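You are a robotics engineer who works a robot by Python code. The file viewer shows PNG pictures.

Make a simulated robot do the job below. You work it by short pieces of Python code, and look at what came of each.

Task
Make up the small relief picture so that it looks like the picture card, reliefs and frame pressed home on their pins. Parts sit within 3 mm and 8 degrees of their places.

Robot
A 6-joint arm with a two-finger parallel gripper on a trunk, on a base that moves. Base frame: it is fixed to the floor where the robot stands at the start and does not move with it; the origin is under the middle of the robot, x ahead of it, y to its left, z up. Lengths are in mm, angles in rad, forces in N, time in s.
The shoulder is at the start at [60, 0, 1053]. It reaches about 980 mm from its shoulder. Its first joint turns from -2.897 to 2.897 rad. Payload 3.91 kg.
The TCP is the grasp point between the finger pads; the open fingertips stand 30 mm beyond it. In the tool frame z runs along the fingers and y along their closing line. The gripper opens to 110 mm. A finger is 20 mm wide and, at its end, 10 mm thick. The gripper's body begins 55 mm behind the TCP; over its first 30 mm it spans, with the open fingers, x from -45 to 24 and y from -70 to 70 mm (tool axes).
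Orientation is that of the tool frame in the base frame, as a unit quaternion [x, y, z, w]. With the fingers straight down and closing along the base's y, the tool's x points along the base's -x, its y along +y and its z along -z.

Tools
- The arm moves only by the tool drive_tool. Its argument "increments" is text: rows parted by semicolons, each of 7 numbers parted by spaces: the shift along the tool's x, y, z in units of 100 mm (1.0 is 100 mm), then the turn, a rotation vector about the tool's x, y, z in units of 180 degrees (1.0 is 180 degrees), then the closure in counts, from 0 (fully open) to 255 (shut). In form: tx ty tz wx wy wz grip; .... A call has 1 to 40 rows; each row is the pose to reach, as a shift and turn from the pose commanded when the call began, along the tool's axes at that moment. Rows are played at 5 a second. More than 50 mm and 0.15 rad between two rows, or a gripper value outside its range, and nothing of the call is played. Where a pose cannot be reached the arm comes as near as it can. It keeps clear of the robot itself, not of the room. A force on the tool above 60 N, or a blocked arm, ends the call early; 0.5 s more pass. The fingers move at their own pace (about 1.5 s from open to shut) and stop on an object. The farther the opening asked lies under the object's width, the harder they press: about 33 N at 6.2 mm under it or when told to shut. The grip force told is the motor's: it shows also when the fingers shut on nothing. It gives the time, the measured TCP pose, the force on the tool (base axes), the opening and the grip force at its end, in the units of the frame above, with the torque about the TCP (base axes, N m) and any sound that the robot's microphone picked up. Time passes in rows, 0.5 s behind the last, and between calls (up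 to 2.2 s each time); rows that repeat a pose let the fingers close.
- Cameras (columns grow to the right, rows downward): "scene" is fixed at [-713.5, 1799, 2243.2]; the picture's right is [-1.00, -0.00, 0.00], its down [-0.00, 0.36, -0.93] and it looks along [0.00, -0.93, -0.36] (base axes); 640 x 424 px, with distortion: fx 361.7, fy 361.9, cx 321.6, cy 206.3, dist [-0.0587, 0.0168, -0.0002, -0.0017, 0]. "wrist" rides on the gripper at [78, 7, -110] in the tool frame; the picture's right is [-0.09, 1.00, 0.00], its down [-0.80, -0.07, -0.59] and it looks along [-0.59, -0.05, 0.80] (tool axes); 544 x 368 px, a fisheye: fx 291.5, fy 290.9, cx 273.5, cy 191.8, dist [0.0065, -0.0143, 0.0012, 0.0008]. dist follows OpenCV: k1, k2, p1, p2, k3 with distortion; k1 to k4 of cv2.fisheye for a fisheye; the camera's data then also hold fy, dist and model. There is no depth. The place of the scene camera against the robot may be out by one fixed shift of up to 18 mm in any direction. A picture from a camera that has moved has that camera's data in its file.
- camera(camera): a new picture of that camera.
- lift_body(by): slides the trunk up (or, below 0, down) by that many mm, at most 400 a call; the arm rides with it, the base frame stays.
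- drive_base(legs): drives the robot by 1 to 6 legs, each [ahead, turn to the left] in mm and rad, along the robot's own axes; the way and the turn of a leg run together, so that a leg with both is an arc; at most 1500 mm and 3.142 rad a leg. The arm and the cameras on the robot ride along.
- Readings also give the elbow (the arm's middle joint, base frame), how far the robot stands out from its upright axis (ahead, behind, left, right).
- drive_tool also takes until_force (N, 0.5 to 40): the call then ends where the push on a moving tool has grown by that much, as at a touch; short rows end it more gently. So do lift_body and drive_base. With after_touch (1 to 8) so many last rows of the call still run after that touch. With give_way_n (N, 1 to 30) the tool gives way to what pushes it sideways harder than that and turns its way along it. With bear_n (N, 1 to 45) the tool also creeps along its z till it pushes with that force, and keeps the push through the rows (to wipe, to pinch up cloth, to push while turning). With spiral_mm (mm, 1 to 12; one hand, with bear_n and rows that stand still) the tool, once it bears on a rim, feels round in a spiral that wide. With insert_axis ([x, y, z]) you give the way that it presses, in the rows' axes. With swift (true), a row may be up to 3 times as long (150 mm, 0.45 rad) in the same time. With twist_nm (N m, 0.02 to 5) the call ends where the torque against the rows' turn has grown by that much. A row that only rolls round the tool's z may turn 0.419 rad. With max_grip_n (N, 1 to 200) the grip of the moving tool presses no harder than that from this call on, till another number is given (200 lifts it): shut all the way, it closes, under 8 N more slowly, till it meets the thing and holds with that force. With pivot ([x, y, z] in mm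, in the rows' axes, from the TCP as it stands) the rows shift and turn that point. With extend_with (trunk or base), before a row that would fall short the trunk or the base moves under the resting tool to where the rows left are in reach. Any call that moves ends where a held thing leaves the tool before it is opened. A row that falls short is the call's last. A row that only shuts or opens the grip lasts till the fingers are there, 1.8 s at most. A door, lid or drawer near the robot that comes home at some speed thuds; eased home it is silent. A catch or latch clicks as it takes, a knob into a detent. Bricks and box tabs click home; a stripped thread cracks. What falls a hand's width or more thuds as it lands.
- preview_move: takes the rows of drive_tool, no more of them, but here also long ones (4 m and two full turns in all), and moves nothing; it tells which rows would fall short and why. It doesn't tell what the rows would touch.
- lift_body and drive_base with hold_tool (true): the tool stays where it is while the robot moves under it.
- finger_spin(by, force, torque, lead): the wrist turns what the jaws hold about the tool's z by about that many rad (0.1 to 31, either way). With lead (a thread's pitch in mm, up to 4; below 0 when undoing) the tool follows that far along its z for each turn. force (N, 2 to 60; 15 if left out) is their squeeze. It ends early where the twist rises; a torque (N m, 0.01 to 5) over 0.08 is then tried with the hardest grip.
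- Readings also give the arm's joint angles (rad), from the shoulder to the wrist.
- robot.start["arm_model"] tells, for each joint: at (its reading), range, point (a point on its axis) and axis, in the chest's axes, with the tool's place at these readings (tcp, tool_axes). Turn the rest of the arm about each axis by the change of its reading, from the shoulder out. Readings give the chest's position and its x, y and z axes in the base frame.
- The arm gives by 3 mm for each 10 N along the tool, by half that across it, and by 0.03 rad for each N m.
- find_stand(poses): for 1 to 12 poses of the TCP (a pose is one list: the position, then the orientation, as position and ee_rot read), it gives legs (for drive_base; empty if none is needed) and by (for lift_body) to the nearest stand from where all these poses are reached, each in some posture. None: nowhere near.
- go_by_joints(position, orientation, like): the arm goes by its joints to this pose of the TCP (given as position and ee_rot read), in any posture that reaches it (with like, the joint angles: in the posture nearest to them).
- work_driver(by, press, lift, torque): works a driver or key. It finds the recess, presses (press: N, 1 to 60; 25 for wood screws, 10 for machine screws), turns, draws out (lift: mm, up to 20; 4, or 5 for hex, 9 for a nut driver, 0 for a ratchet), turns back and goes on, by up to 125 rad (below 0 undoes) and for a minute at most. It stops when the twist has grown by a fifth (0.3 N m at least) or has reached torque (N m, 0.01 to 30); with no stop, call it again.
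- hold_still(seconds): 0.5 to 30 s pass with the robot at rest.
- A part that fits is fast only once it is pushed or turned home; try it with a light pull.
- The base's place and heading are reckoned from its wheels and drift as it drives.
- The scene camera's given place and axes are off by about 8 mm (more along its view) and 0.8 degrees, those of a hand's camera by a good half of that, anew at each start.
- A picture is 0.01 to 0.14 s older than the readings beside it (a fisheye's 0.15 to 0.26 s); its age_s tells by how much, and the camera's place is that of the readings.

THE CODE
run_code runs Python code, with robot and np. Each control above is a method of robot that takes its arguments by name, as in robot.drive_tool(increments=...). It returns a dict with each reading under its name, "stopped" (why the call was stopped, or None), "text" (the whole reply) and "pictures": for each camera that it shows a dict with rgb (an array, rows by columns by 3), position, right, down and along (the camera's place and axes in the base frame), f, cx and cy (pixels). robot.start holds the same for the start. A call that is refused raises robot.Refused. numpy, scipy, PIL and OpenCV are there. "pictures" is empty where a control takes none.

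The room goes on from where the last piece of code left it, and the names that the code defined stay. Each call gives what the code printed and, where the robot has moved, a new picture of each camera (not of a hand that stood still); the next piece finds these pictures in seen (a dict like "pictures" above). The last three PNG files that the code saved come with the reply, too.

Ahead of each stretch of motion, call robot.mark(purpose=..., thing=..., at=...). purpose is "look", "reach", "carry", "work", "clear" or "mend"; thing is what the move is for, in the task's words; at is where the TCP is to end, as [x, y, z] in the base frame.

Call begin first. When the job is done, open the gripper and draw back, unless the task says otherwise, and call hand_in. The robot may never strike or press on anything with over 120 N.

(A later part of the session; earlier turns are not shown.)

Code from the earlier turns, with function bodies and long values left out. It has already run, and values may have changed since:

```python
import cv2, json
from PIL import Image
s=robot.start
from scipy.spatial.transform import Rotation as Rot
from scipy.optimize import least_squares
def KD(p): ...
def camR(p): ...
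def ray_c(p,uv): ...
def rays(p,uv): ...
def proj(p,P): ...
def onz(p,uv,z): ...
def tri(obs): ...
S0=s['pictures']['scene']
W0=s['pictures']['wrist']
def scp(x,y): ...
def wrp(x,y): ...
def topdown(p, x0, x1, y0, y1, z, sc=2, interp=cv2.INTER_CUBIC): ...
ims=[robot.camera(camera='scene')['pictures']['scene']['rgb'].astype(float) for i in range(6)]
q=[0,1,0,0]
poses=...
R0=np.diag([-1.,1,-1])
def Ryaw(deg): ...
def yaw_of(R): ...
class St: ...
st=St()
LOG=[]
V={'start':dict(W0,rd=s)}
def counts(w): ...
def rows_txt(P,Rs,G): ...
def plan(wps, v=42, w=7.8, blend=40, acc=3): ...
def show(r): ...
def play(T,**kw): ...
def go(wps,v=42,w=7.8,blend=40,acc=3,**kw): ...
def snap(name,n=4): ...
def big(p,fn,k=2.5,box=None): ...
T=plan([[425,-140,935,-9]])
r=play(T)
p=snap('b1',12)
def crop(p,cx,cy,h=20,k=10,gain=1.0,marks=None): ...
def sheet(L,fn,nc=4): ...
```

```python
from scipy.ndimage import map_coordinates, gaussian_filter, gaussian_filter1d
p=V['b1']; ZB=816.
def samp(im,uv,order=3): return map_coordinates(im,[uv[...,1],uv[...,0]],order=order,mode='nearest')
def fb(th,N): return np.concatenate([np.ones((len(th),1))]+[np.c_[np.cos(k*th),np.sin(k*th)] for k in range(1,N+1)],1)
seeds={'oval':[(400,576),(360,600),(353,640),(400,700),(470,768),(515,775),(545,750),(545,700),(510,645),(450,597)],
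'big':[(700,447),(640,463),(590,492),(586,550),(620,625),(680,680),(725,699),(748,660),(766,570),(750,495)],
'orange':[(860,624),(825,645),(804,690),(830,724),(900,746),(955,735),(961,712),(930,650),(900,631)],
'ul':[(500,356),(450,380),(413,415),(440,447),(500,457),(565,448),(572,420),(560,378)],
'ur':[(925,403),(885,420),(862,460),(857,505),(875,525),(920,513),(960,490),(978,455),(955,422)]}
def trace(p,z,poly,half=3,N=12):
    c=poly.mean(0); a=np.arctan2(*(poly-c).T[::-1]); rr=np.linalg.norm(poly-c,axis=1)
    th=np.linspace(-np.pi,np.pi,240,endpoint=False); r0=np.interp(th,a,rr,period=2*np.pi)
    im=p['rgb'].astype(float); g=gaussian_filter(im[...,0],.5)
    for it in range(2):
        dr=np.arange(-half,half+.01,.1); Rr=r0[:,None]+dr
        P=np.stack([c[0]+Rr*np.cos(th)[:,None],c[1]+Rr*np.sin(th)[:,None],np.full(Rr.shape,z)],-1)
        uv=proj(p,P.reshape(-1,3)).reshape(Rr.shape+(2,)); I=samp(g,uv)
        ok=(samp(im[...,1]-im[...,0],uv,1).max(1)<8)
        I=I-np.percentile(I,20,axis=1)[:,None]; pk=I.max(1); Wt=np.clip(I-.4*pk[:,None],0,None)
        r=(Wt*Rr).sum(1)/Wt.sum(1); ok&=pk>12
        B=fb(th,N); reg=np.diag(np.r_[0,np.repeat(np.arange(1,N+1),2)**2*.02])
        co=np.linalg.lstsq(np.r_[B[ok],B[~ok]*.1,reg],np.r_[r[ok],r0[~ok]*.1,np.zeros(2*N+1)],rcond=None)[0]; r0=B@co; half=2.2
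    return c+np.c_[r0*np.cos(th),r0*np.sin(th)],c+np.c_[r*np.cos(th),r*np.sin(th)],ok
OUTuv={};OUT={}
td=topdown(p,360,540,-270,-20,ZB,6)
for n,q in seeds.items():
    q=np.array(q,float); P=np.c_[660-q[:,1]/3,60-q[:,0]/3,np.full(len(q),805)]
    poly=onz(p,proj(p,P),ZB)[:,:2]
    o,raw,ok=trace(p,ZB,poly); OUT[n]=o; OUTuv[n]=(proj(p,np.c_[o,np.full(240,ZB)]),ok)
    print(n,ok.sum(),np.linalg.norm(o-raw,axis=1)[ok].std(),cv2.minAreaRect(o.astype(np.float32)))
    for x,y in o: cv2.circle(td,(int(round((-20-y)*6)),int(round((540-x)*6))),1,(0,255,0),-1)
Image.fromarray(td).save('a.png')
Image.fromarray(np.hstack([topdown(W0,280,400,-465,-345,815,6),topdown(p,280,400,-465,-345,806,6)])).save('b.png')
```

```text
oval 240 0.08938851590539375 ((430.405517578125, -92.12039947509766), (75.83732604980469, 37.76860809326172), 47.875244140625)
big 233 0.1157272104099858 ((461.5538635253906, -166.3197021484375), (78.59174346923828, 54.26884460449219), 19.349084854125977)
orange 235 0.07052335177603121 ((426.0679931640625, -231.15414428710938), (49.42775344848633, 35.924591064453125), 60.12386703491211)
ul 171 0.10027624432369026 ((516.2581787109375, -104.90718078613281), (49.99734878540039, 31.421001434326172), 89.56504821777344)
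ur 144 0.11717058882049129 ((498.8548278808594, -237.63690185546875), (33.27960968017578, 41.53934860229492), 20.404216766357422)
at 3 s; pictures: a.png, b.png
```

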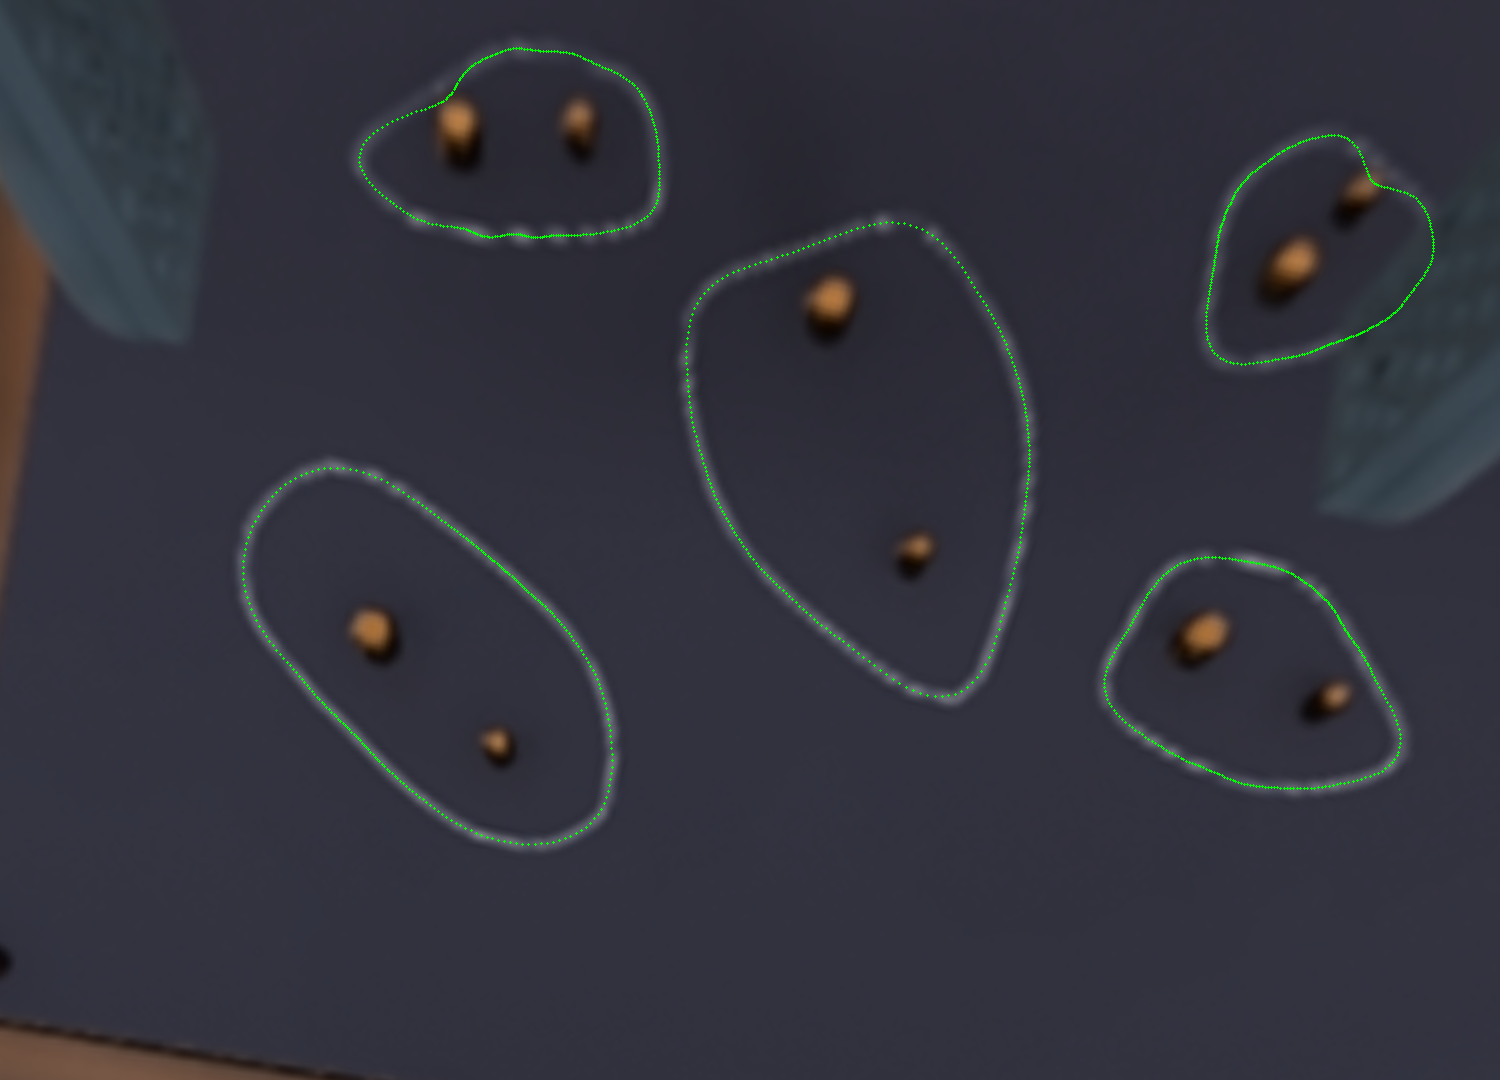

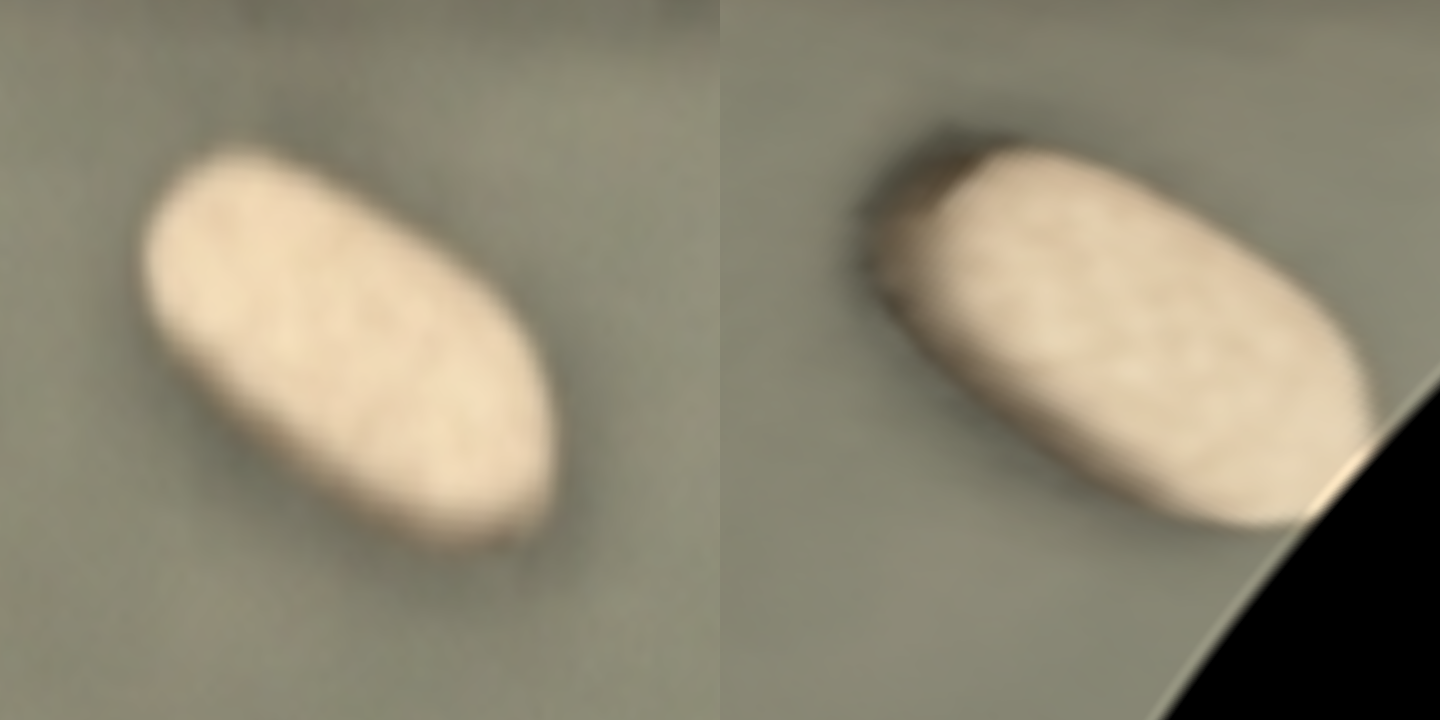

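```python
robot.mark(purpose='reach',thing='oval relief',at=[343,-403,838])
r=go([[343,-403,905,53,counts(62)]])
p=snap('ov1',8); print(p['position'])
big(p,'a.png')
Image.fromarray(topdown(p,280,660,-640,40,816,2.2)).save('top.png')
```

```text
t 5.9 pos [342.1, -403.1, 905.1] yaw 53.23 zax [ 0.001  0.007 -1.   ] F [-0.3, -0.1, 0.2] T [0.03, 0.01, -0.01] w 63.0 gf 0.1 stop None
    {'joint angles': [0.96, 0.534, 0.0, 1.944, 0.002, 0.667, -1.888], "joints allow a turn about the tool's z of": [4.887, -1.047], 'chest position': [0.3, 0.7, 1053.4]}
[ 291.1 -462.5 1013.2]
at 6 s; pictures: scene, wrist, a.png, top.png
```

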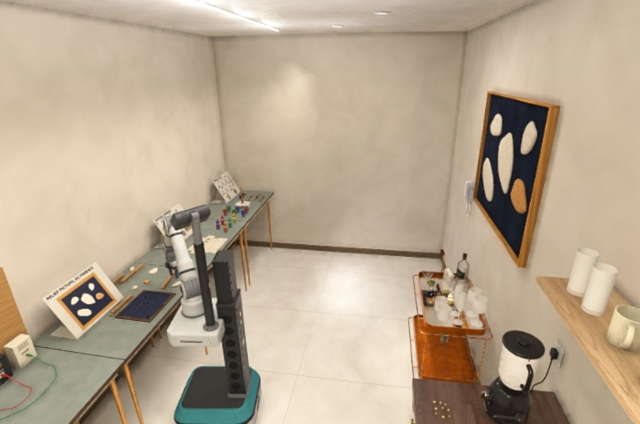

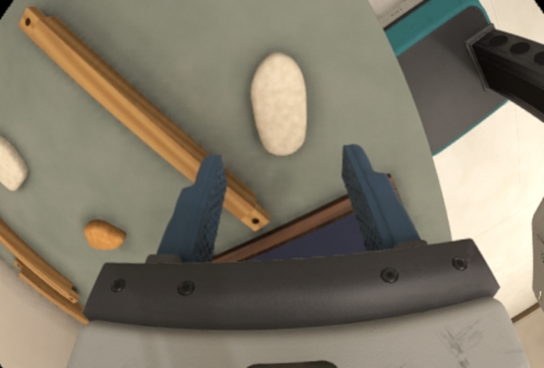

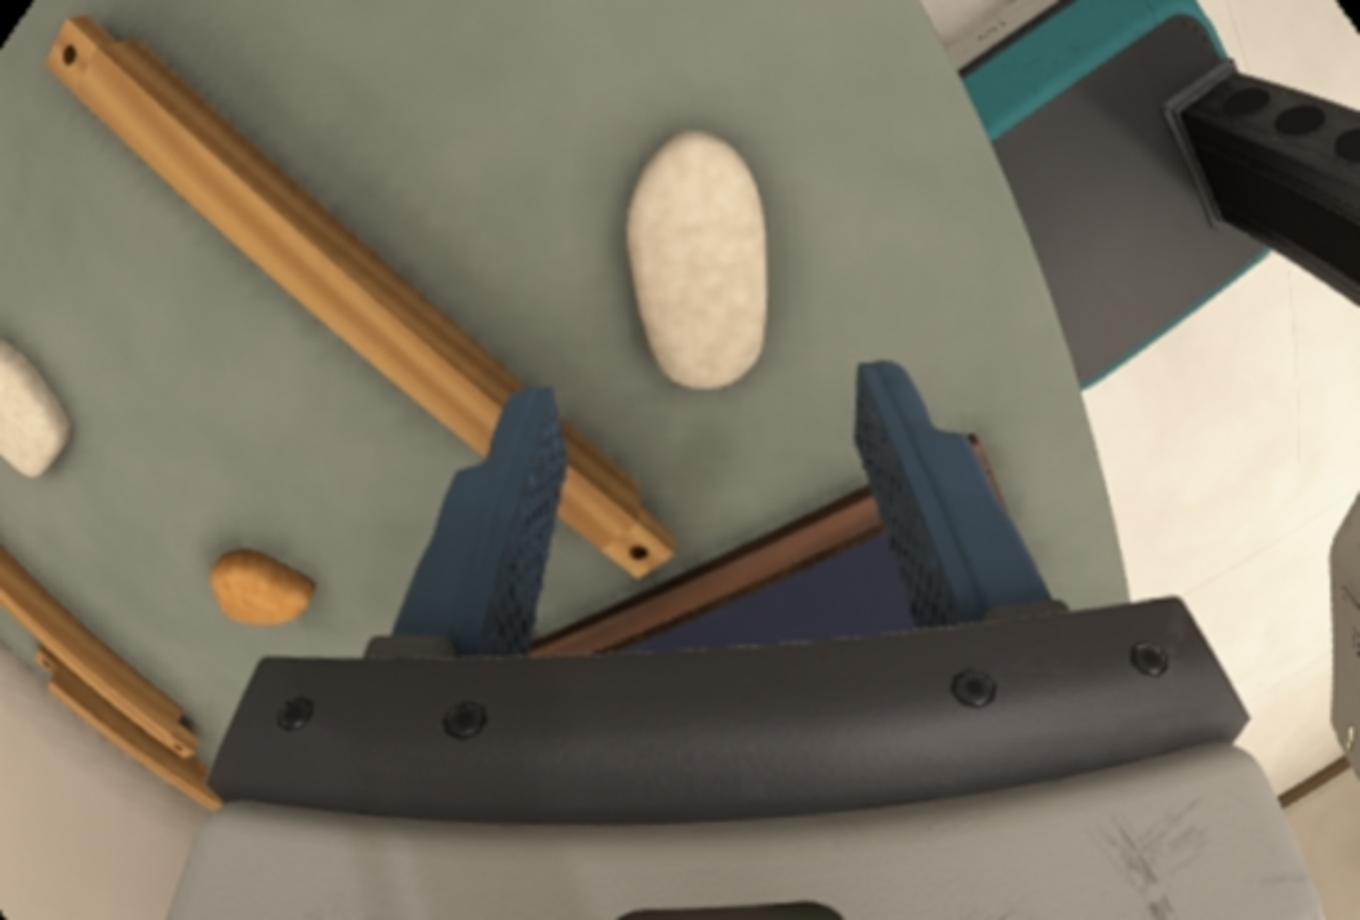

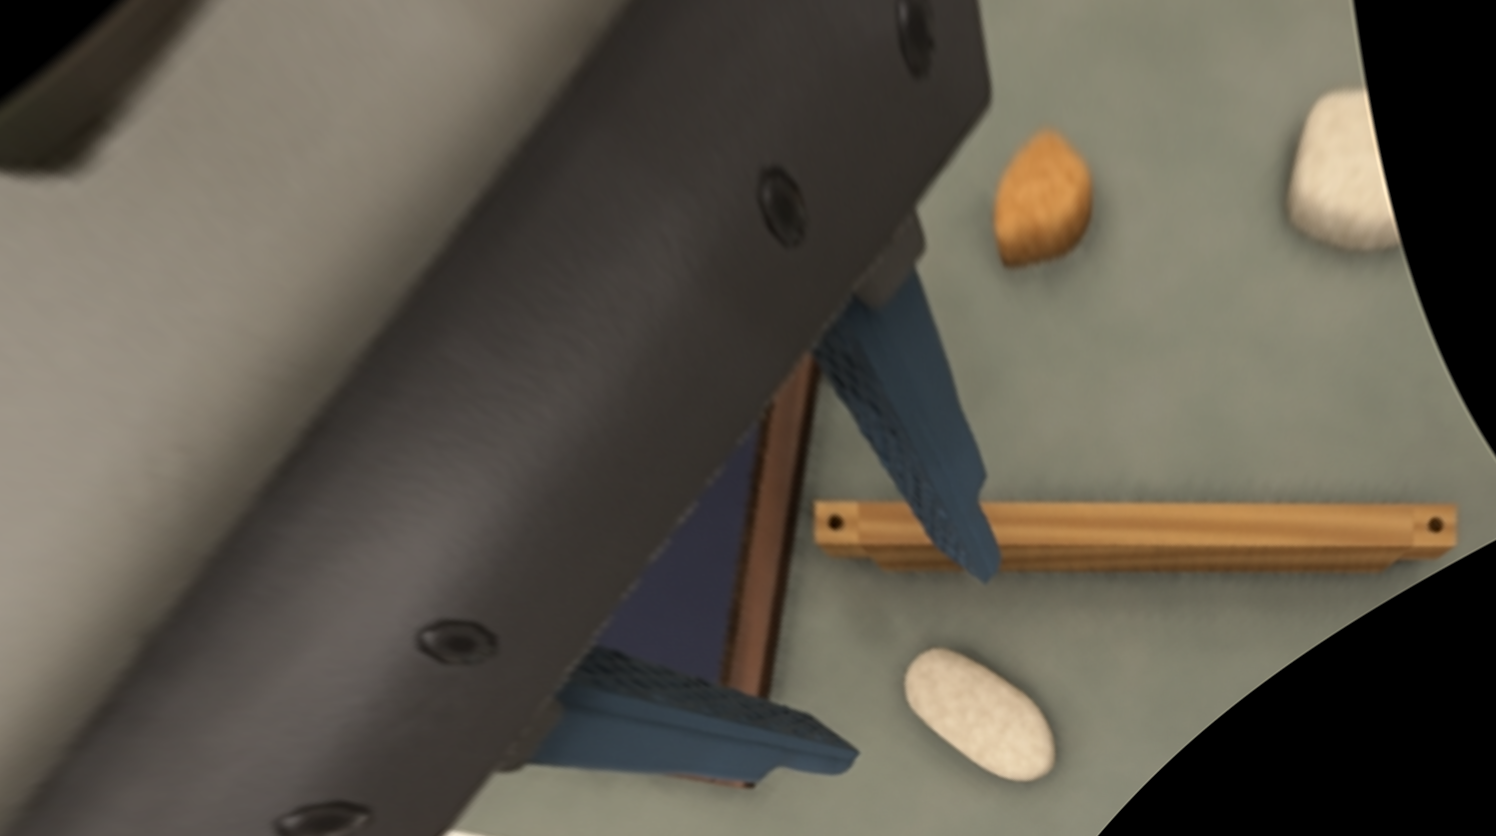

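```python
a5=np.radians(5); sa=.594; ca=np.sqrt(1-sa*sa)
rt=np.array([-np.sin(a5),np.cos(a5),0]); al=np.array([-sa*np.cos(a5),-sa*np.sin(a5),ca]); Mn=np.c_[rt,np.cross(al,rt),al]; tn=np.array([77.7,6.8,-109.6])
def toolpose(p):
    R=camR(p)@Mn.T; return np.array(p['position'])-R@tn,R
am=s['arm_model']
def fk(q,chest,axes=np.eye(3)):
    R=np.eye(3);t=np.zeros(3)
    for i in range(7):
        ax=np.array(am['axis'][i]); 
        if not ax.any(): continue
        Ri=Rot.from_rotvec(ax/np.linalg.norm(ax)*(q[i]-am['at'][i])).as_matrix(); pt=np.array(am['point'][i])
        t=t+R@(pt-Ri@pt); R=R@Ri
    A=np.array(axes).T
    return A@(R@np.array(am['tcp'])+t)+chest, A@R@np.array(am['tool_axes']).T
def cmp(n):
    p=V[n];rd=p['rd'];t,R=toolpose(p);t2,R2=fk(rd['joint angles'],rd['chest position'],rd['chest axes']);R3=Rot.from_quat(rd['ee_rot']).as_matrix()
    print(n,'cmd',p.get('cmd'),'\n cam',t,'%.2f'%yaw_of(R),R[:,2],'\n fk ',t2,'%.2f'%yaw_of(R2),R2[:,2],'\n rd ',rd['position'],'%.2f'%yaw_of(R3),R3[:,2])
for n in V: cmp(n)
o=V['ov1'];b=V['b1']
sheet([crop(o,27,22),crop(o,256,221),crop(o,388,180),crop(o,72,296),
       crop(o,214,170,gain=1.4),crop(o,352,160,gain=1.4),crop(W0,175,175,gain=1.4),crop(W0,393,158,gain=1.4),
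       crop(W0,195,228),crop(o,18,264),crop(b,66,315),crop(b,100,255)],'a.png')
```

```text
start cmd None 
 cam [ 140.205 -431.007 1105.804] -0.05 [ 0.  0. -1.] 
 fk  [ 140.318 -431.455 1106.91 ] 0.01 [ 0.001 -0.003 -1.   ] 
 rd  [139.0, -432.2, 1105.8] 0.11 [ 0.002  0.    -1.   ]
b1 cmd (array([ 425., -140.,  935.]), np.float64(-9.0)) 
 cam [ 424.852 -140.579  935.486] -8.77 [-0.    -0.005 -1.   ] 
 fk  [ 424.874 -139.181  936.333] -8.66 [-0.001 -0.004 -1.   ] 
 rd  [423.9, -140.0, 934.3] -8.72 [-0.002 -0.004 -1.   ]
ov1 cmd (array([ 343., -403.,  905.]), np.float64(53.0)) 
 cam [ 342.98  -403.874  903.805] 53.21 [-0.001  0.004 -1.   ] 
 fk  [ 343.417 -403.039  905.448] 53.08 [-0.001  0.004 -1.   ] 
 rd  [342.1, -403.1, 905.1] 53.23 [ 0.001  0.007 -1.   ]
at 6 s; pictures: a.png
```

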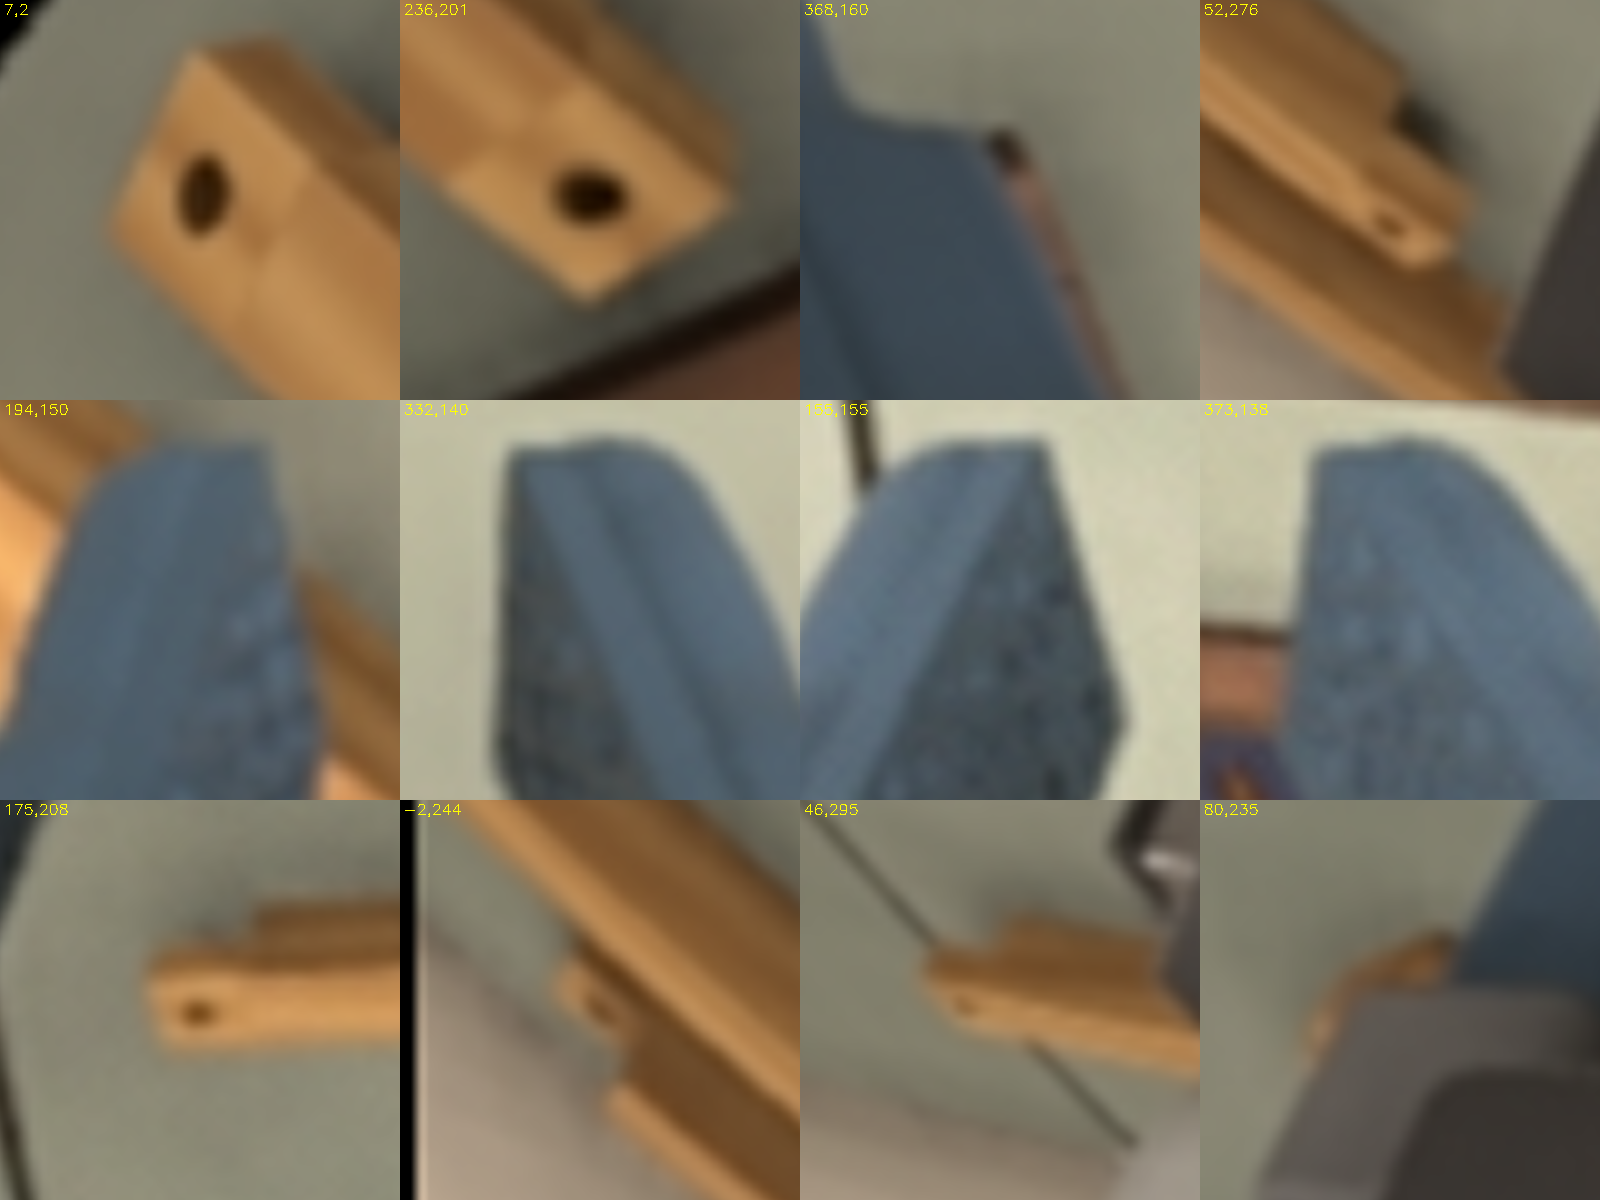

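```python
OBS={'hA':{'start':(334.0,220.8,.3),'b1':(77.4,163.6,.3),'ov1':(255,220.6,.3)},
'hB':{'start':(194.8,229.3,.3),'ov1':(27.4,21.6,.3)},
'FR':{'b1':(86.3,61.6,.3),'start':(379.2,181,.6)},
'FL':{'b1':(420.6,28.0,.3),'start':(489,190.5,.7)},
'orB':{'b1':(188.5,134.9,.3),'start':(399,217.2,.6)},
'orS':{'b1':(163.2,131.0,.3),'start':(389.9,213.8,.7)},
'urB':{'b1':(198.5,192.5,.3),'start':(387.4,239.8,.7)},
'rFR':{'b1':(75.2,38.6,.6),'start':(365,161.3,.7),'ov1':(390.5,176,1.5)},
'rFL':{'b1':(433.5,1.5,.7),'start':(495.8,176,.7)},
'cA1':{'b1':(87.2,168.3,.6),'start':(339.2,223.8,.7),'ov1':(254.9,231.6,.6)},
'cA2':{'b1':(79.3,154.0,.6),'start':(339.5,216.6,.7),'ov1':(269.5,220.8,.6)},
'cB1':{'start':(190.8,233.2,.7),'ov1':(17.5,25.0,.6)},
'cB2':{'start':(189.5,226.0,.7),'ov1':(26.2,6.8,.6)}}
FING=[(63,1,-1,220.6,154.4),(63,-1,-1,226.6,183.5),(63,1,1,342.8,144.9),(63,-1,1,341.2,175.5),(110,1,-1,179.6,158.9),(110,-1,-1,188,187.3),(110,1,1,384.5,143),(110,-1,1,381,172.5)]
def mkcam(p,t,R,m):
    q=dict(p); C=R@Rot.from_rotvec(m[3:6]).as_matrix()@Mn
    q['position']=t+R@(tn+m[:3]); q['right'],q['down'],q['along']=C.T
    q['f']=p['f']*(1+m[6]); q['fy']=p['fy']*(1+m[6]); q['tool']=(t,R); return q
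def vcam(n,m,d=None):
    t,R=toolpose(V[n])
    if d is not None: t=t+d[:3]; R=Rot.from_rotvec(d[3:]).as_matrix()@R
    return mkcam(V[n],t,R,m)
def BA(usef=True,sp=.4,sr=.0015,extra=None,verbose=True):
    vs=sorted({v for o in OBS.values() for v in o}); ns=[n for n in OBS if len(OBS[n])>1]
    X0=np.array([tri([(V[v],np.array(u[:2])) for v,u in OBS[n].items()])[0] for n in ns])
    def unpack(x): return x[:7],x[7:10],x[10:10+6*len(vs)].reshape(-1,6),x[10+6*len(vs):].reshape(-1,3)
    def res(x):
        m,f,D,X=unpack(x); r=[m[:3]/3,m[3:6]/.006,m[6:]/.002,(f-[9.5,30,0])/[1,.7,.7],(D/[sp,sp,sp,sr,sr,sr]).ravel()]
        for j,v in enumerate(vs):
            ii=[i for i,n in enumerate(ns) if v in OBS[n]]; U=np.array([OBS[ns[i]][v] for i in ii])
            r.append(((proj(vcam(v,m,D[j]),X[ii])-U[:,:2])/U[:,2:]).ravel())
        if usef:
            F=np.array(FING); c=mkcam(W0,np.zeros(3),np.eye(3),m)
            r.append(((proj(c,np.c_[F[:,1]*f[0],F[:,2]*(F[:,0]/2+f[2]),np.full(len(F),f[1])])-F[:,3:])/.7).ravel())
        if extra: r.append(extra(dict(zip(ns,X))))
        return np.concatenate(r)
    sol=least_squares(res,np.r_[np.zeros(7),9.5,30,0,np.zeros(6*len(vs)),X0.ravel()],x_scale='jac')
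    m,f,D,X=unpack(sol.x); sd=np.sqrt(np.diag(np.linalg.inv(sol.jac.T@sol.jac)))
    print('cost',2*sol.cost,'dof',len(sol.fun)-len(sol.x),'\nm',m[:3],m[3:]*1000,'sd',sd[:3],sd[3:7]*1000,'f',f)
    if verbose:
        for v,d in zip(vs,D): print(' ',v,d[:3],d[3:]*1000)
        for n,x,e in zip(ns,X,unpack(sd)[3]): print(' ',n,x,e)
    return m,dict(zip(vs,D)),dict(zip(ns,X))
BA(False,verbose=False)
MM,DD,PT=BA(True,extra=lambda P:np.array([(P['hA'][2]-P['hB'][2])/.2,(P['FR'][2]-P['FL'][2])/.2,(P['rFR'][2]-P['rFL'][2])/.2]))
print(np.linalg.norm(PT['hA']-PT['hB']),np.linalg.norm(PT['FR']-PT['FL']))
```

```text
cost 11.393644032885987 dof 21 
m [ 0.867 -5.652  0.004] [-1.691  6.451  5.165 -0.577] sd [1.413 1.396 3.   ] [3.559 2.591 2.78  1.926] f [ 9.5 30.   0. ]
cost 20.4472305698705 dof 40 
m [ 2.308 -4.307  5.141] [-0.45   5.853  5.322 -0.619] sd [0.762 0.454 1.166] [2.594 2.242 1.856 1.871] f [ 9.495 29.722  0.64 ]
  b1 [-0.055 -0.021 -0.247] [ 0.206 -0.093 -0.292]
  ov1 [0.176 0.173 0.269] [ 0.229 -0.489  0.108]
  start [-0.121 -0.151 -0.023] [ 0.247  0.688 -0.381]
  hA [ 417.961 -351.785  820.578] [0.615 0.65  1.312]
  hB [ 416.17  -611.06   820.576] [0.865 0.995 1.326]
  FR [ 332.264 -279.382  828.105] [0.692 0.876 1.501]
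  FL [376.085 -21.746 828.086] [0.824 0.906 1.512]
  orB [ 426.944 -221.847  817.853] [0.823 0.828 1.891]
  orS [ 416.805 -242.836  817.618] [0.793 0.972 1.943]
  urB [ 486.129 -236.186  818.475] [1.279 1.039 2.132]
  rFR [ 305.252 -298.949  804.777] [0.842 0.883 1.458]
  rFL [356.765   5.405 804.779] [1.002 1.205 1.469]
  cA1 [ 426.886 -342.394  820.742] [0.755 0.772 1.423]
  cA2 [ 409.226 -342.662  819.949] [0.735 0.769 1.404]
  cB1 [ 426.642 -622.378  818.424] [2.981 3.103 4.123]
  cB2 [ 406.394 -618.942  821.876] [2.408 2.803 3.753]
259.28046519531654 261.3357554234755
at 6 s; pictures: none, as the robot has not moved
```

```python
def ex(P): return np.array([(P['hA'][2]-P['hB'][2])/.2,(P['FR'][2]-P['FL'][2])/.2,(P['rFR'][2]-P['rFL'][2])/.2,(np.linalg.norm(P['hA']-P['hB'])-np.linalg.norm(P['FR']-P['FL']))/.3,(P['orB'][2]-P['urB'][2])/.2])
MM,DD,PT=BA(True,extra=ex)
def C(n): return vcam(n,MM,DD.get(n))
def onplane(p,uv,P0,nrm):
    d=rays(p,uv);o=np.array(p['position']);return o+d*(((P0-o)@nrm)/(d@nrm))[:,None]
d=PT['hA']-PT['hB'];d/=np.linalg.norm(d);nr=np.array([d[1],-d[0],0]);print(np.linalg.norm(PT['hA']-PT['hB']))
print(onplane(C('ov1'),[wrp(135,40),wrp(635,485),(34.5,5.2),(26.2,6.8),(269.8,213),(269.5,220.8)],PT['hA']-9*nr,nr))
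print(onplane(C('start'),[(200.5,218.3),(327,210.3),(190,222.8)],PT['hA']-9*nr,nr))
# pin feet
for top,uv in [('FR',(70+27.5,32+24.7)),('FL',(409.8,25.2)),('orB',(158+32.3,112+19.5))]:
    c=C('b1');zs=np.arange(790,830,.1);e=np.linalg.norm(onz(c,[uv]*len(zs),zs)[:,:2]-PT[top][:2],axis=1);print(top,zs[e.argmin()],e.min())
Image.fromarray(np.hstack([topdown(C(n),285,385,-460,-360,800,5) for n in ('start','b1','ov1')])).save('b.png')
sheet([crop(V['ov1'],279,104,60,8),crop(V['ov1'],104,234,30,16)],'a.png',2)
```

```text
cost 22.612603672714464 dof 42 
m [ 2.336 -4.371  5.181] [-0.645  5.55   4.939 -0.799] sd [0.762 0.452 1.165] [2.59  2.228 1.836 1.867] f [ 9.497 29.721  0.642]
  b1 [-0.061 -0.046 -0.396] [ 0.289 -0.167 -0.014]
  ov1 [0.193 0.175 0.369] [ 0.071 -0.609  0.158]
  start [-0.132 -0.129  0.026] [ 0.323  0.674 -0.632]
  hA [ 418.11  -351.59   820.496] [0.607 0.636 1.31 ]
  hB [ 416.44  -611.259  820.471] [0.845 0.987 1.323]
  FR [ 332.435 -278.54   829.141] [0.68  0.653 1.317]
  FL [375.837 -22.425 829.141] [0.805 0.77  1.323]
  orB [ 426.793 -221.594  818.325] [0.753 0.737 1.673]
  orS [ 416.781 -242.664  817.814] [0.794 0.964 1.939]
  urB [ 486.227 -236.154  818.329] [0.997 0.849 1.675]
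  rFR [ 305.381 -298.83   804.862] [0.837 0.879 1.456]
  rFL [356.681   5.289 804.865] [1.    1.202 1.468]
  cA1 [ 426.991 -342.254  820.738] [0.751 0.766 1.422]
  cA2 [ 409.33  -342.526  819.938] [0.731 0.764 1.404]
  cB1 [ 426.648 -622.229  818.672] [2.981 3.1   4.118]
  cB2 [ 406.421 -618.811  822.106] [2.408 2.8   3.749]
259.6749002564193
[[ 407.51  -600.388  801.405]
 [ 409.032 -363.782  801.464]
 [ 407.383 -620.122  810.165]
 [ 407.383 -620.113  820.607]
 [ 409.169 -342.423  809.173]
 [ 409.167 -342.707  819.903]]
[[ 407.503 -601.378  799.784]
 [ 409.045 -361.659  800.51 ]
 [ 407.381 -620.318  811.376]]
FR 811.0000000000048 0.04214320597586425
FL 809.5000000000044 0.2386854519066389
orB 811.5000000000049 0.17437587641690444
at 6 s; pictures: b.png, a.png
```

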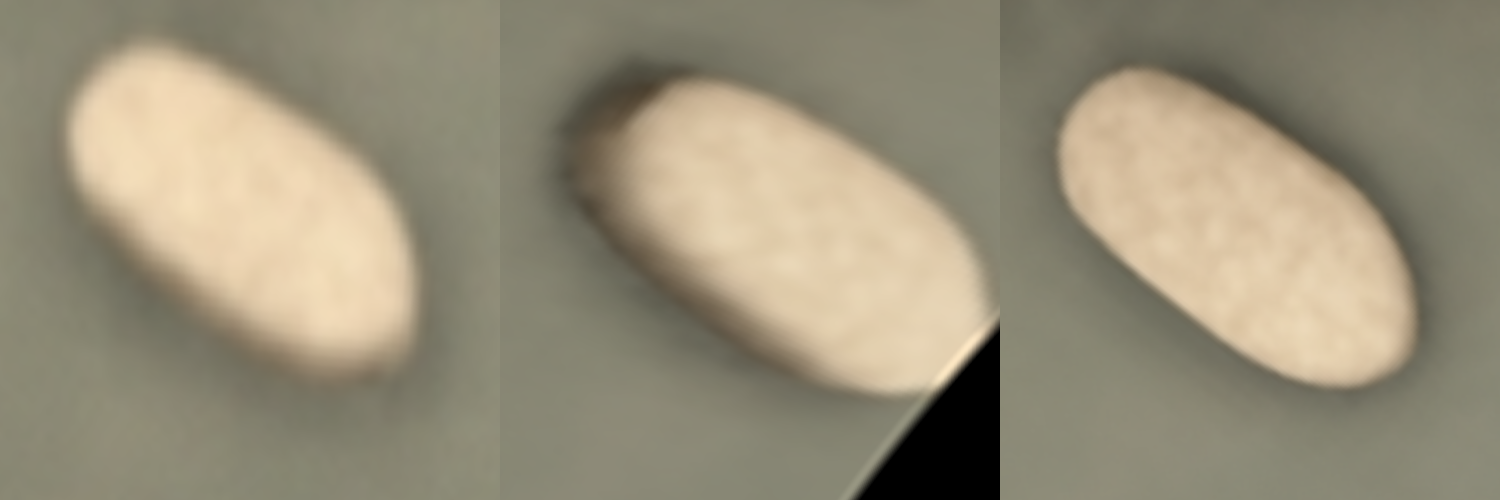

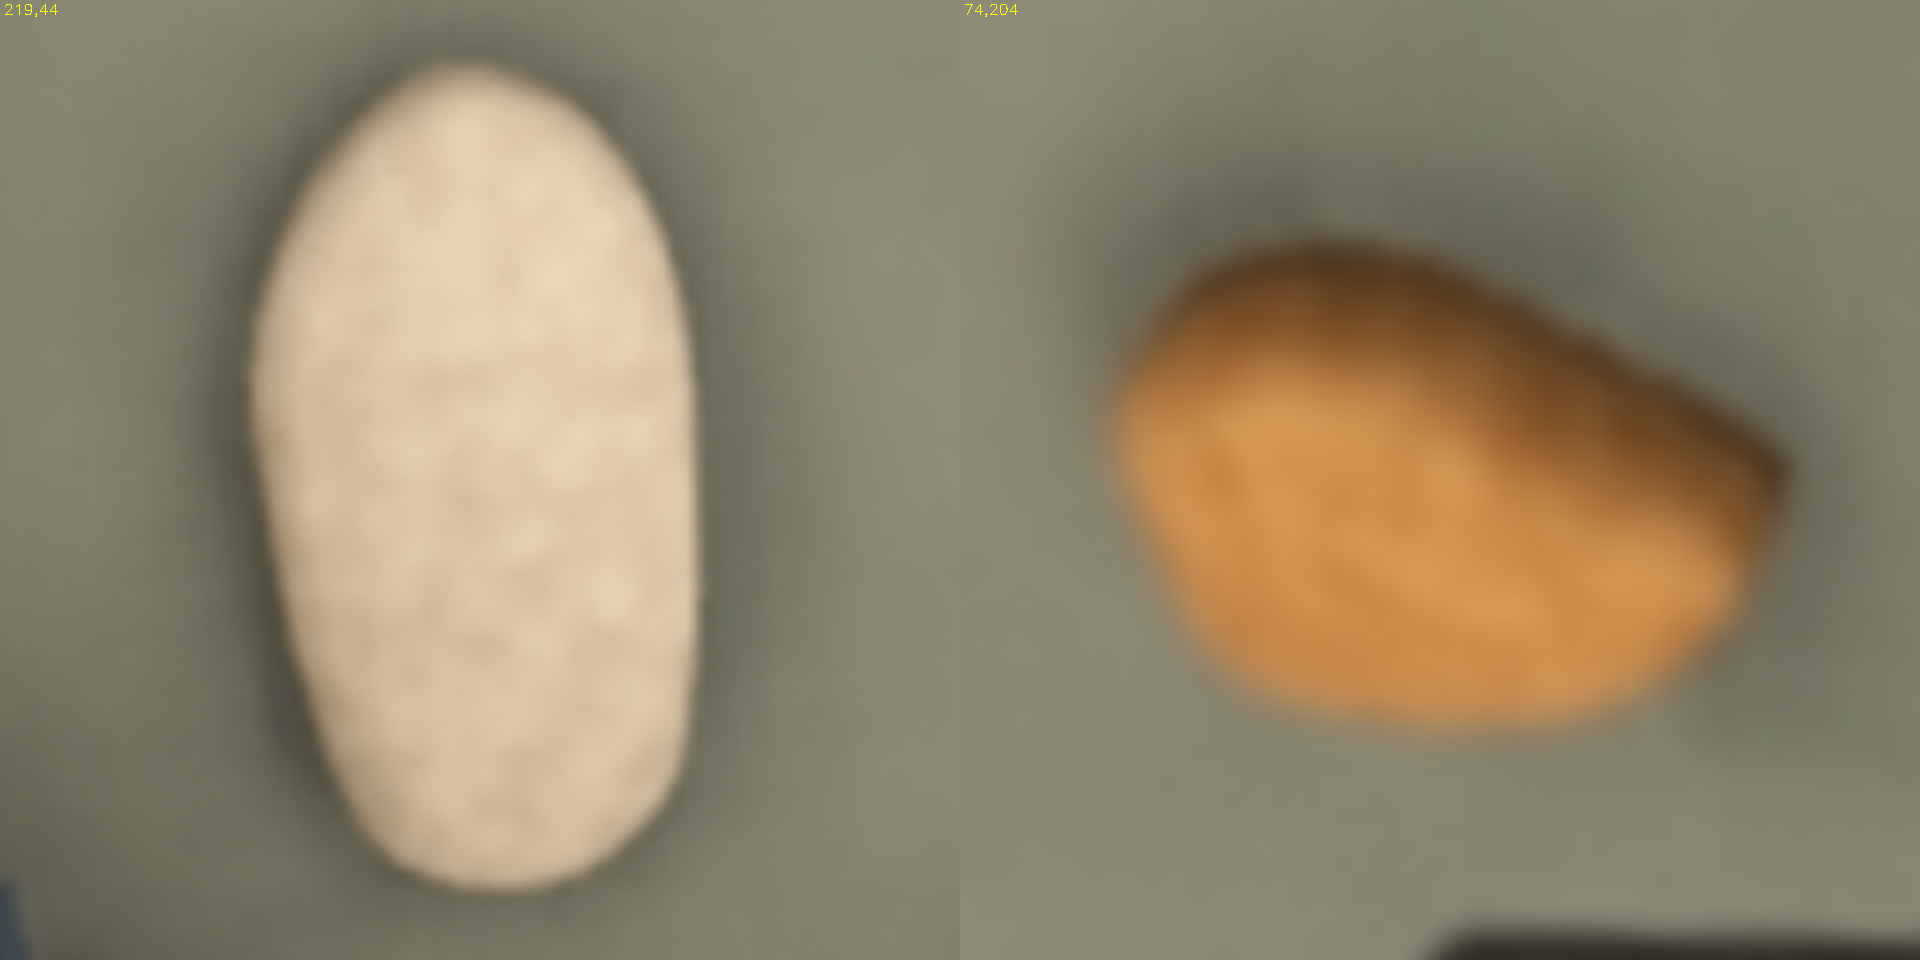

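```python
from scipy.spatial import ConvexHull
ZT=800.5;ZB=810.5
def rot2(a): a=np.radians(a); return np.array([[np.cos(a),-np.sin(a)],[np.sin(a),np.cos(a)]])
def centroid(o):
    m=cv2.moments(o.astype(np.float32)); return np.array([m['m10'],m['m01']])/m['m00']
SH={};CEN={};EQ={}
def setshape(n,o):
    h=ConvexHull(o); o=o[h.vertices]; CEN[n]=centroid(o); SH[n]=o-CEN[n]; EQ[n]=ConvexHull(SH[n]).equations
for n,(uv,ok) in OUTuv.items(): setshape(n,onz(C('b1'),uv,ZB)[:,:2]); print(n,CEN[n],cv2.minAreaRect(SH[n].astype(np.float32))[1:])
def rings(pr):
    off,h1,H,s1=pr; a=np.linspace(0,np.pi/2,7)
    return np.r_[0,h1/2,h1+(H-h1)*np.sin(a)],np.r_[1,1,s1+(1-s1)*np.cos(a)]
def model_pts(n,pose,z0,pr):
    zs,ss=rings(pr); o=SH[n]; o=o*(1+pr[0]/np.linalg.norm(o,axis=1))[:,None]
    return np.vstack([np.c_[(o*k)@rot2(pose[2]).T+pose[:2],np.full(len(o),z0+z)] for z,k in zip(zs,ss)])
def silh(c,P,step=1.5):
    uv=proj(c,P); h=uv[ConvexHull(uv).vertices]; h=np.r_[h,h[:1]]
    L=np.r_[0,np.cumsum(np.linalg.norm(np.diff(h,axis=0),axis=1))]; t=np.arange(0,L[-1],step)
    q=np.c_[np.interp(t,L,h[:,0]),np.interp(t,L,h[:,1])]; d=np.roll(q,-1,0)-np.roll(q,1,0); d/=np.linalg.norm(d,axis=1)[:,None]
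    return q,np.c_[d[:,1],-d[:,0]]
def fmask(w,pad=2):
    # pixels covered by fingers and gripper body
    c=mkcam(W0,np.zeros(3),np.eye(3),MM); m=np.zeros((368,544),np.uint8)
    for sg in(-1,1):
        for (z0,z1,th,hx) in[(0,30,11.5,10.5),(-55,3,18,11)]:
            P=np.array([[x,sg*(w/2+.6+y),z] for x in(-hx,hx) for y in(0,th) for z in np.linspace(z0,z1,4)])
            cv2.fillConvexPoly(m,cv2.convexHull(np.round(proj(c,P)).astype(np.int32)),1)
    cv2.fillPoly(m,[np.array([(82,312),(103,262),(200,262),(300,258),(400,249),(472,238),(500,287),(495,300),(530,368),(68,368)],np.int32)],1)
    return cv2.dilate(m,np.ones((2*pad+1,2*pad+1),np.uint8))
FEAT={'rg':np.array([1,-1.02,0]),'lum':np.array([.6,.4,0]),'rb':np.array([1,0,-1.])}
def edges(c,q,nn,feat,half=3,thr=2):
    f=gaussian_filter(c['rgb'].astype(float)@FEAT[feat],.6); t=np.arange(-half,half+.01,.1)
    uv=q[:,None]+nn[:,None]*t[None,:,None]; g=-np.gradient(samp(f,uv),t,axis=1); i=g.argmax(1); e=q+nn*t[i][:,None]
    ok=(i>0)&(i<len(t)-1)&(g.max(1)>thr)&(e[:,0]>3)&(e[:,0]<540)&(e[:,1]>3)&(e[:,1]<364)
    ok&=samp(fmask(c['rd']['width']).astype(float),e,1)<.01
    return e[ok]
def sres(n,o,d,pose,z0,pr):
    zs,ss=rings(pr); best=np.full(len(d),1e9); E=EQ[n]
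    for z,k in zip(zs,ss):
        X=((o+d*((z0+z-o[2])/d[:,2])[:,None])[:,:2]-pose[:2])@rot2(pose[2])
        best=np.minimum(best,(X@E[:,:2].T+k*(E[:,2]-pr[0])).max(1))
    return best
PR={}
def fitpart(n,views,pose,z0,pr,prsd=(1,3,3,.1),fn='a.png',halves=(5,3,2.5),zsd=1e-3):
    x=np.r_[pose,pr,z0].astype(float)
    for half in halves:
        Es=[edges(c,*silh(c,model_pts(n,x[:3],x[7],x[3:7])),f,half) for c,f,wt in views]
        Ds=[rays(v[0],e) for v,e in zip(views,Es)]
        def res(x): return np.concatenate([sres(n,np.array(v[0]['position']),d,x[:3],x[7],x[3:7])*v[2] for v,d in zip(views,Ds)]+[(x[3:7]-pr)/prsd*.7,[(x[7]-z0)/zsd*.7]])
        sol=least_squares(res,x,loss='soft_l1',f_scale=.4); x=sol.x
    print(n,'pose',x[:3],'prof',x[3:7],'z %.2f'%x[7],'rms %.2f'%np.sqrt(np.mean(sol.fun[:-5]**2)),'n',[len(e) for e in Es])
    if fn:
        L=[]
        for (c,f,wt),e in zip(views,Es):
            q,_=silh(c,model_pts(n,x[:3],x[7],x[3:7])); h=int(np.ptp(q,axis=0).max()/2+8); m=(q.max(0)+q.min(0))/2
            L.append(cv2.resize(crop(c,m[0],m[1],h,max(2,round(300/h)),marks=q),(600,600)))
        sheet(L,fn,min(3,len(L)))
    return x[:3],x[3:7]
vw=[(C('ov1'),'lum',1),(C('start'),'rg',.4),(C('b1'),'rg',.4)]
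fitpart('oval',vw,[341,-408,186],ZT,[0,9,15,.8],fn=None)
pose,PR['oval']=fitpart('oval',vw,[341,-408,6],ZT,[0,9,15,.8])
def grips(n):
    # width against the tool's yaw (board pose), with the contact places along the fingers' width
    for a in range(0,180,4):
        X=SH[n]@rot2(a); hi=X[:,1].max();lo=X[:,1].min()
        A=X[X[:,1]>hi-.25,0];B=X[X[:,1]<lo+.25,0]
        if hi-lo<1.08*min(cv2.minAreaRect(SH[n].astype(np.float32))[1]): print(n,a,'w %.1f mid %.1f'%(hi-lo,(hi+lo)/2),'contacts',np.array([A.min(),A.max(),B.min(),B.max()]).round(0))
for n in SH: grips(n)
```

```text
oval [426.277 -95.908] ((75.6838607788086, 37.692935943603516), 47.62649154663086)
big [ 461.043 -168.814] ((78.26345825195312, 54.05860900878906), 18.95366096496582)
orange [ 421.763 -232.288] ((49.34183120727539, 35.744285583496094), 59.87697982788086)
ul [ 510.196 -111.476] ((49.85639572143555, 31.204082489013672), 89.2154769897461)
ur [ 492.261 -242.748] ((33.09152603149414, 41.26438522338867), 20.042007446289062)
oval pose [ 337.963 -409.446  187.586] prof [ 1.023  4.84  13.574  0.814] z 800.50 rms 0.62 n [171, 74, 78]
oval pose [ 337.884 -409.733    7.632] prof [ 0.914 -0.761 11.181  0.952] z 800.50 rms 0.24 n [171, 75, 78]
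oval 40 w 38.9 mid -0.6 contacts [  5.  20. -14.  -6.]
oval 44 w 37.7 mid -0.5 contacts [-11.  10. -13.  -6.]
oval 48 w 37.7 mid -0.0 contacts [-16.  -5. -11.   2.]
oval 52 w 38.8 mid 0.3 contacts [-19.  -8.  -1.  18.]
big 0 w 56.8 mid 1.8 contacts [10. 19. -6.  2.]
big 4 w 55.8 mid 1.3 contacts [ 7. 18. -5.  4.]
big 8 w 55.1 mid 0.9 contacts [ 6. 15. -3.  5.]
big 12 w 54.5 mid 0.5 contacts [ 4. 13. -2.  6.]
big 16 w 54.1 mid 0.2 contacts [-0. 12. -1.  8.]
big 20 w 54.1 mid -0.1 contacts [-1.  7.  0. 10.]
big 24 w 54.4 mid -0.4 contacts [-1.  6.  3. 11.]
big 28 w 54.8 mid -0.7 contacts [-3.  5.  4. 14.]
big 32 w 55.4 mid -1.1 contacts [-6.  5.  6. 19.]
big 36 w 56.6 mid -1.6 contacts [-6.  2. 11. 19.]
big 40 w 57.9 mid -2.0 contacts [-6.  1. 12. 18.]
big 176 w 58.1 mid -2.2 contacts [ -1.   7. -18. -12.]
orange 44 w 38.0 mid 1.0 contacts [ 9. 13. -1.  4.]
orange 48 w 37.3 mid 0.6 contacts [ 8. 14. -2.  5.]
orange 52 w 36.6 mid 0.1 contacts [ 7. 14. -1.  5.]
orange 56 w 36.0 mid -0.3 contacts [ 3. 14. -1.  5.]
orange 60 w 35.7 mid -0.7 contacts [ 2. 11. -1.  5.]
orange 64 w 35.5 mid -0.9 contacts [ 3.  8. -0.  4.]
orange 68 w 35.5 mid -1.1 contacts [-6.  6. -1.  5.]
orange 72 w 35.8 mid -1.0 contacts [-6. -1. -1.  5.]
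orange 76 w 36.2 mid -0.9 contacts [-6. -1. -1.  6.]
orange 80 w 36.5 mid -0.9 contacts [-6. -0. -1.  9.]
orange 84 w 37.1 mid -1.0 contacts [-9. -0.  2. 10.]
orange 88 w 38.0 mid -1.1 contacts [-11.  -1.   3.  10.]
ul 76 w 32.8 mid -1.0 contacts [ 2. 14. -6. -2.]
ul 80 w 32.2 mid -1.0 contacts [ 3.  4. -6. -3.]
ul 84 w 31.6 mid -1.0 contacts [ 4.  5. -7.  3.]
ul 88 w 31.3 mid -1.2 contacts [-3.  6.  1.  3.]
ul 92 w 31.4 mid -1.2 contacts [-12.  -2.  -1.   2.]
ul 96 w 31.9 mid -0.9 contacts [-14.  -9.  -2.   1.]
ul 100 w 32.6 mid -0.5 contacts [-15.  -8.  -2.   1.]
ul 104 w 33.4 mid -0.0 contacts [-15.  -9.  -3.   1.]
ur 100 w 35.0 mid -1.3 contacts [ 3. 14. -7. -2.]
ur 104 w 34.2 mid -1.4 contacts [ 4.  8. -8. -2.]
ur 108 w 33.5 mid -1.4 contacts [-1.  9. -8. -2.]
ur 112 w 33.0 mid -1.3 contacts [-5.  6. -8. -2.]
ur 116 w 32.8 mid -1.1 contacts [-6.  1. -7. -1.]
ur 120 w 32.8 mid -0.8 contacts [-6. -0. -7. -1.]
ur 124 w 32.8 mid -0.6 contacts [-6. -1. -7.  1.]
ur 128 w 32.9 mid -0.3 contacts [-6. -1. -6.  2.]
ur 132 w 33.1 mid -0.2 contacts [-5. -1. -4.  1.]
ur 136 w 33.2 mid -0.1 contacts [-5. -1. -4.  1.]
ur 140 w 33.3 mid 0.1 contacts [-8. -0. -4.  0.]
ur 144 w 33.5 mid 0.3 contacts [-9. -1. -4.  1.]
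ur 148 w 33.8 mid 0.6 contacts [-9. -5. -4.  1.]
ur 152 w 34.1 mid 0.9 contacts [-9. -4. -5.  1.]
ur 156 w 34.4 mid 1.2 contacts [-8. -4. -5.  3.]
ur 160 w 34.8 mid 1.4 contacts [-7. -3. -4.  3.]
ur 164 w 35.1 mid 1.6 contacts [-6. -3. -3.  2.]
ur 168 w 35.4 mid 1.7 contacts [-5. -2. -2.  1.]
at 6 s; pictures: a.png
```

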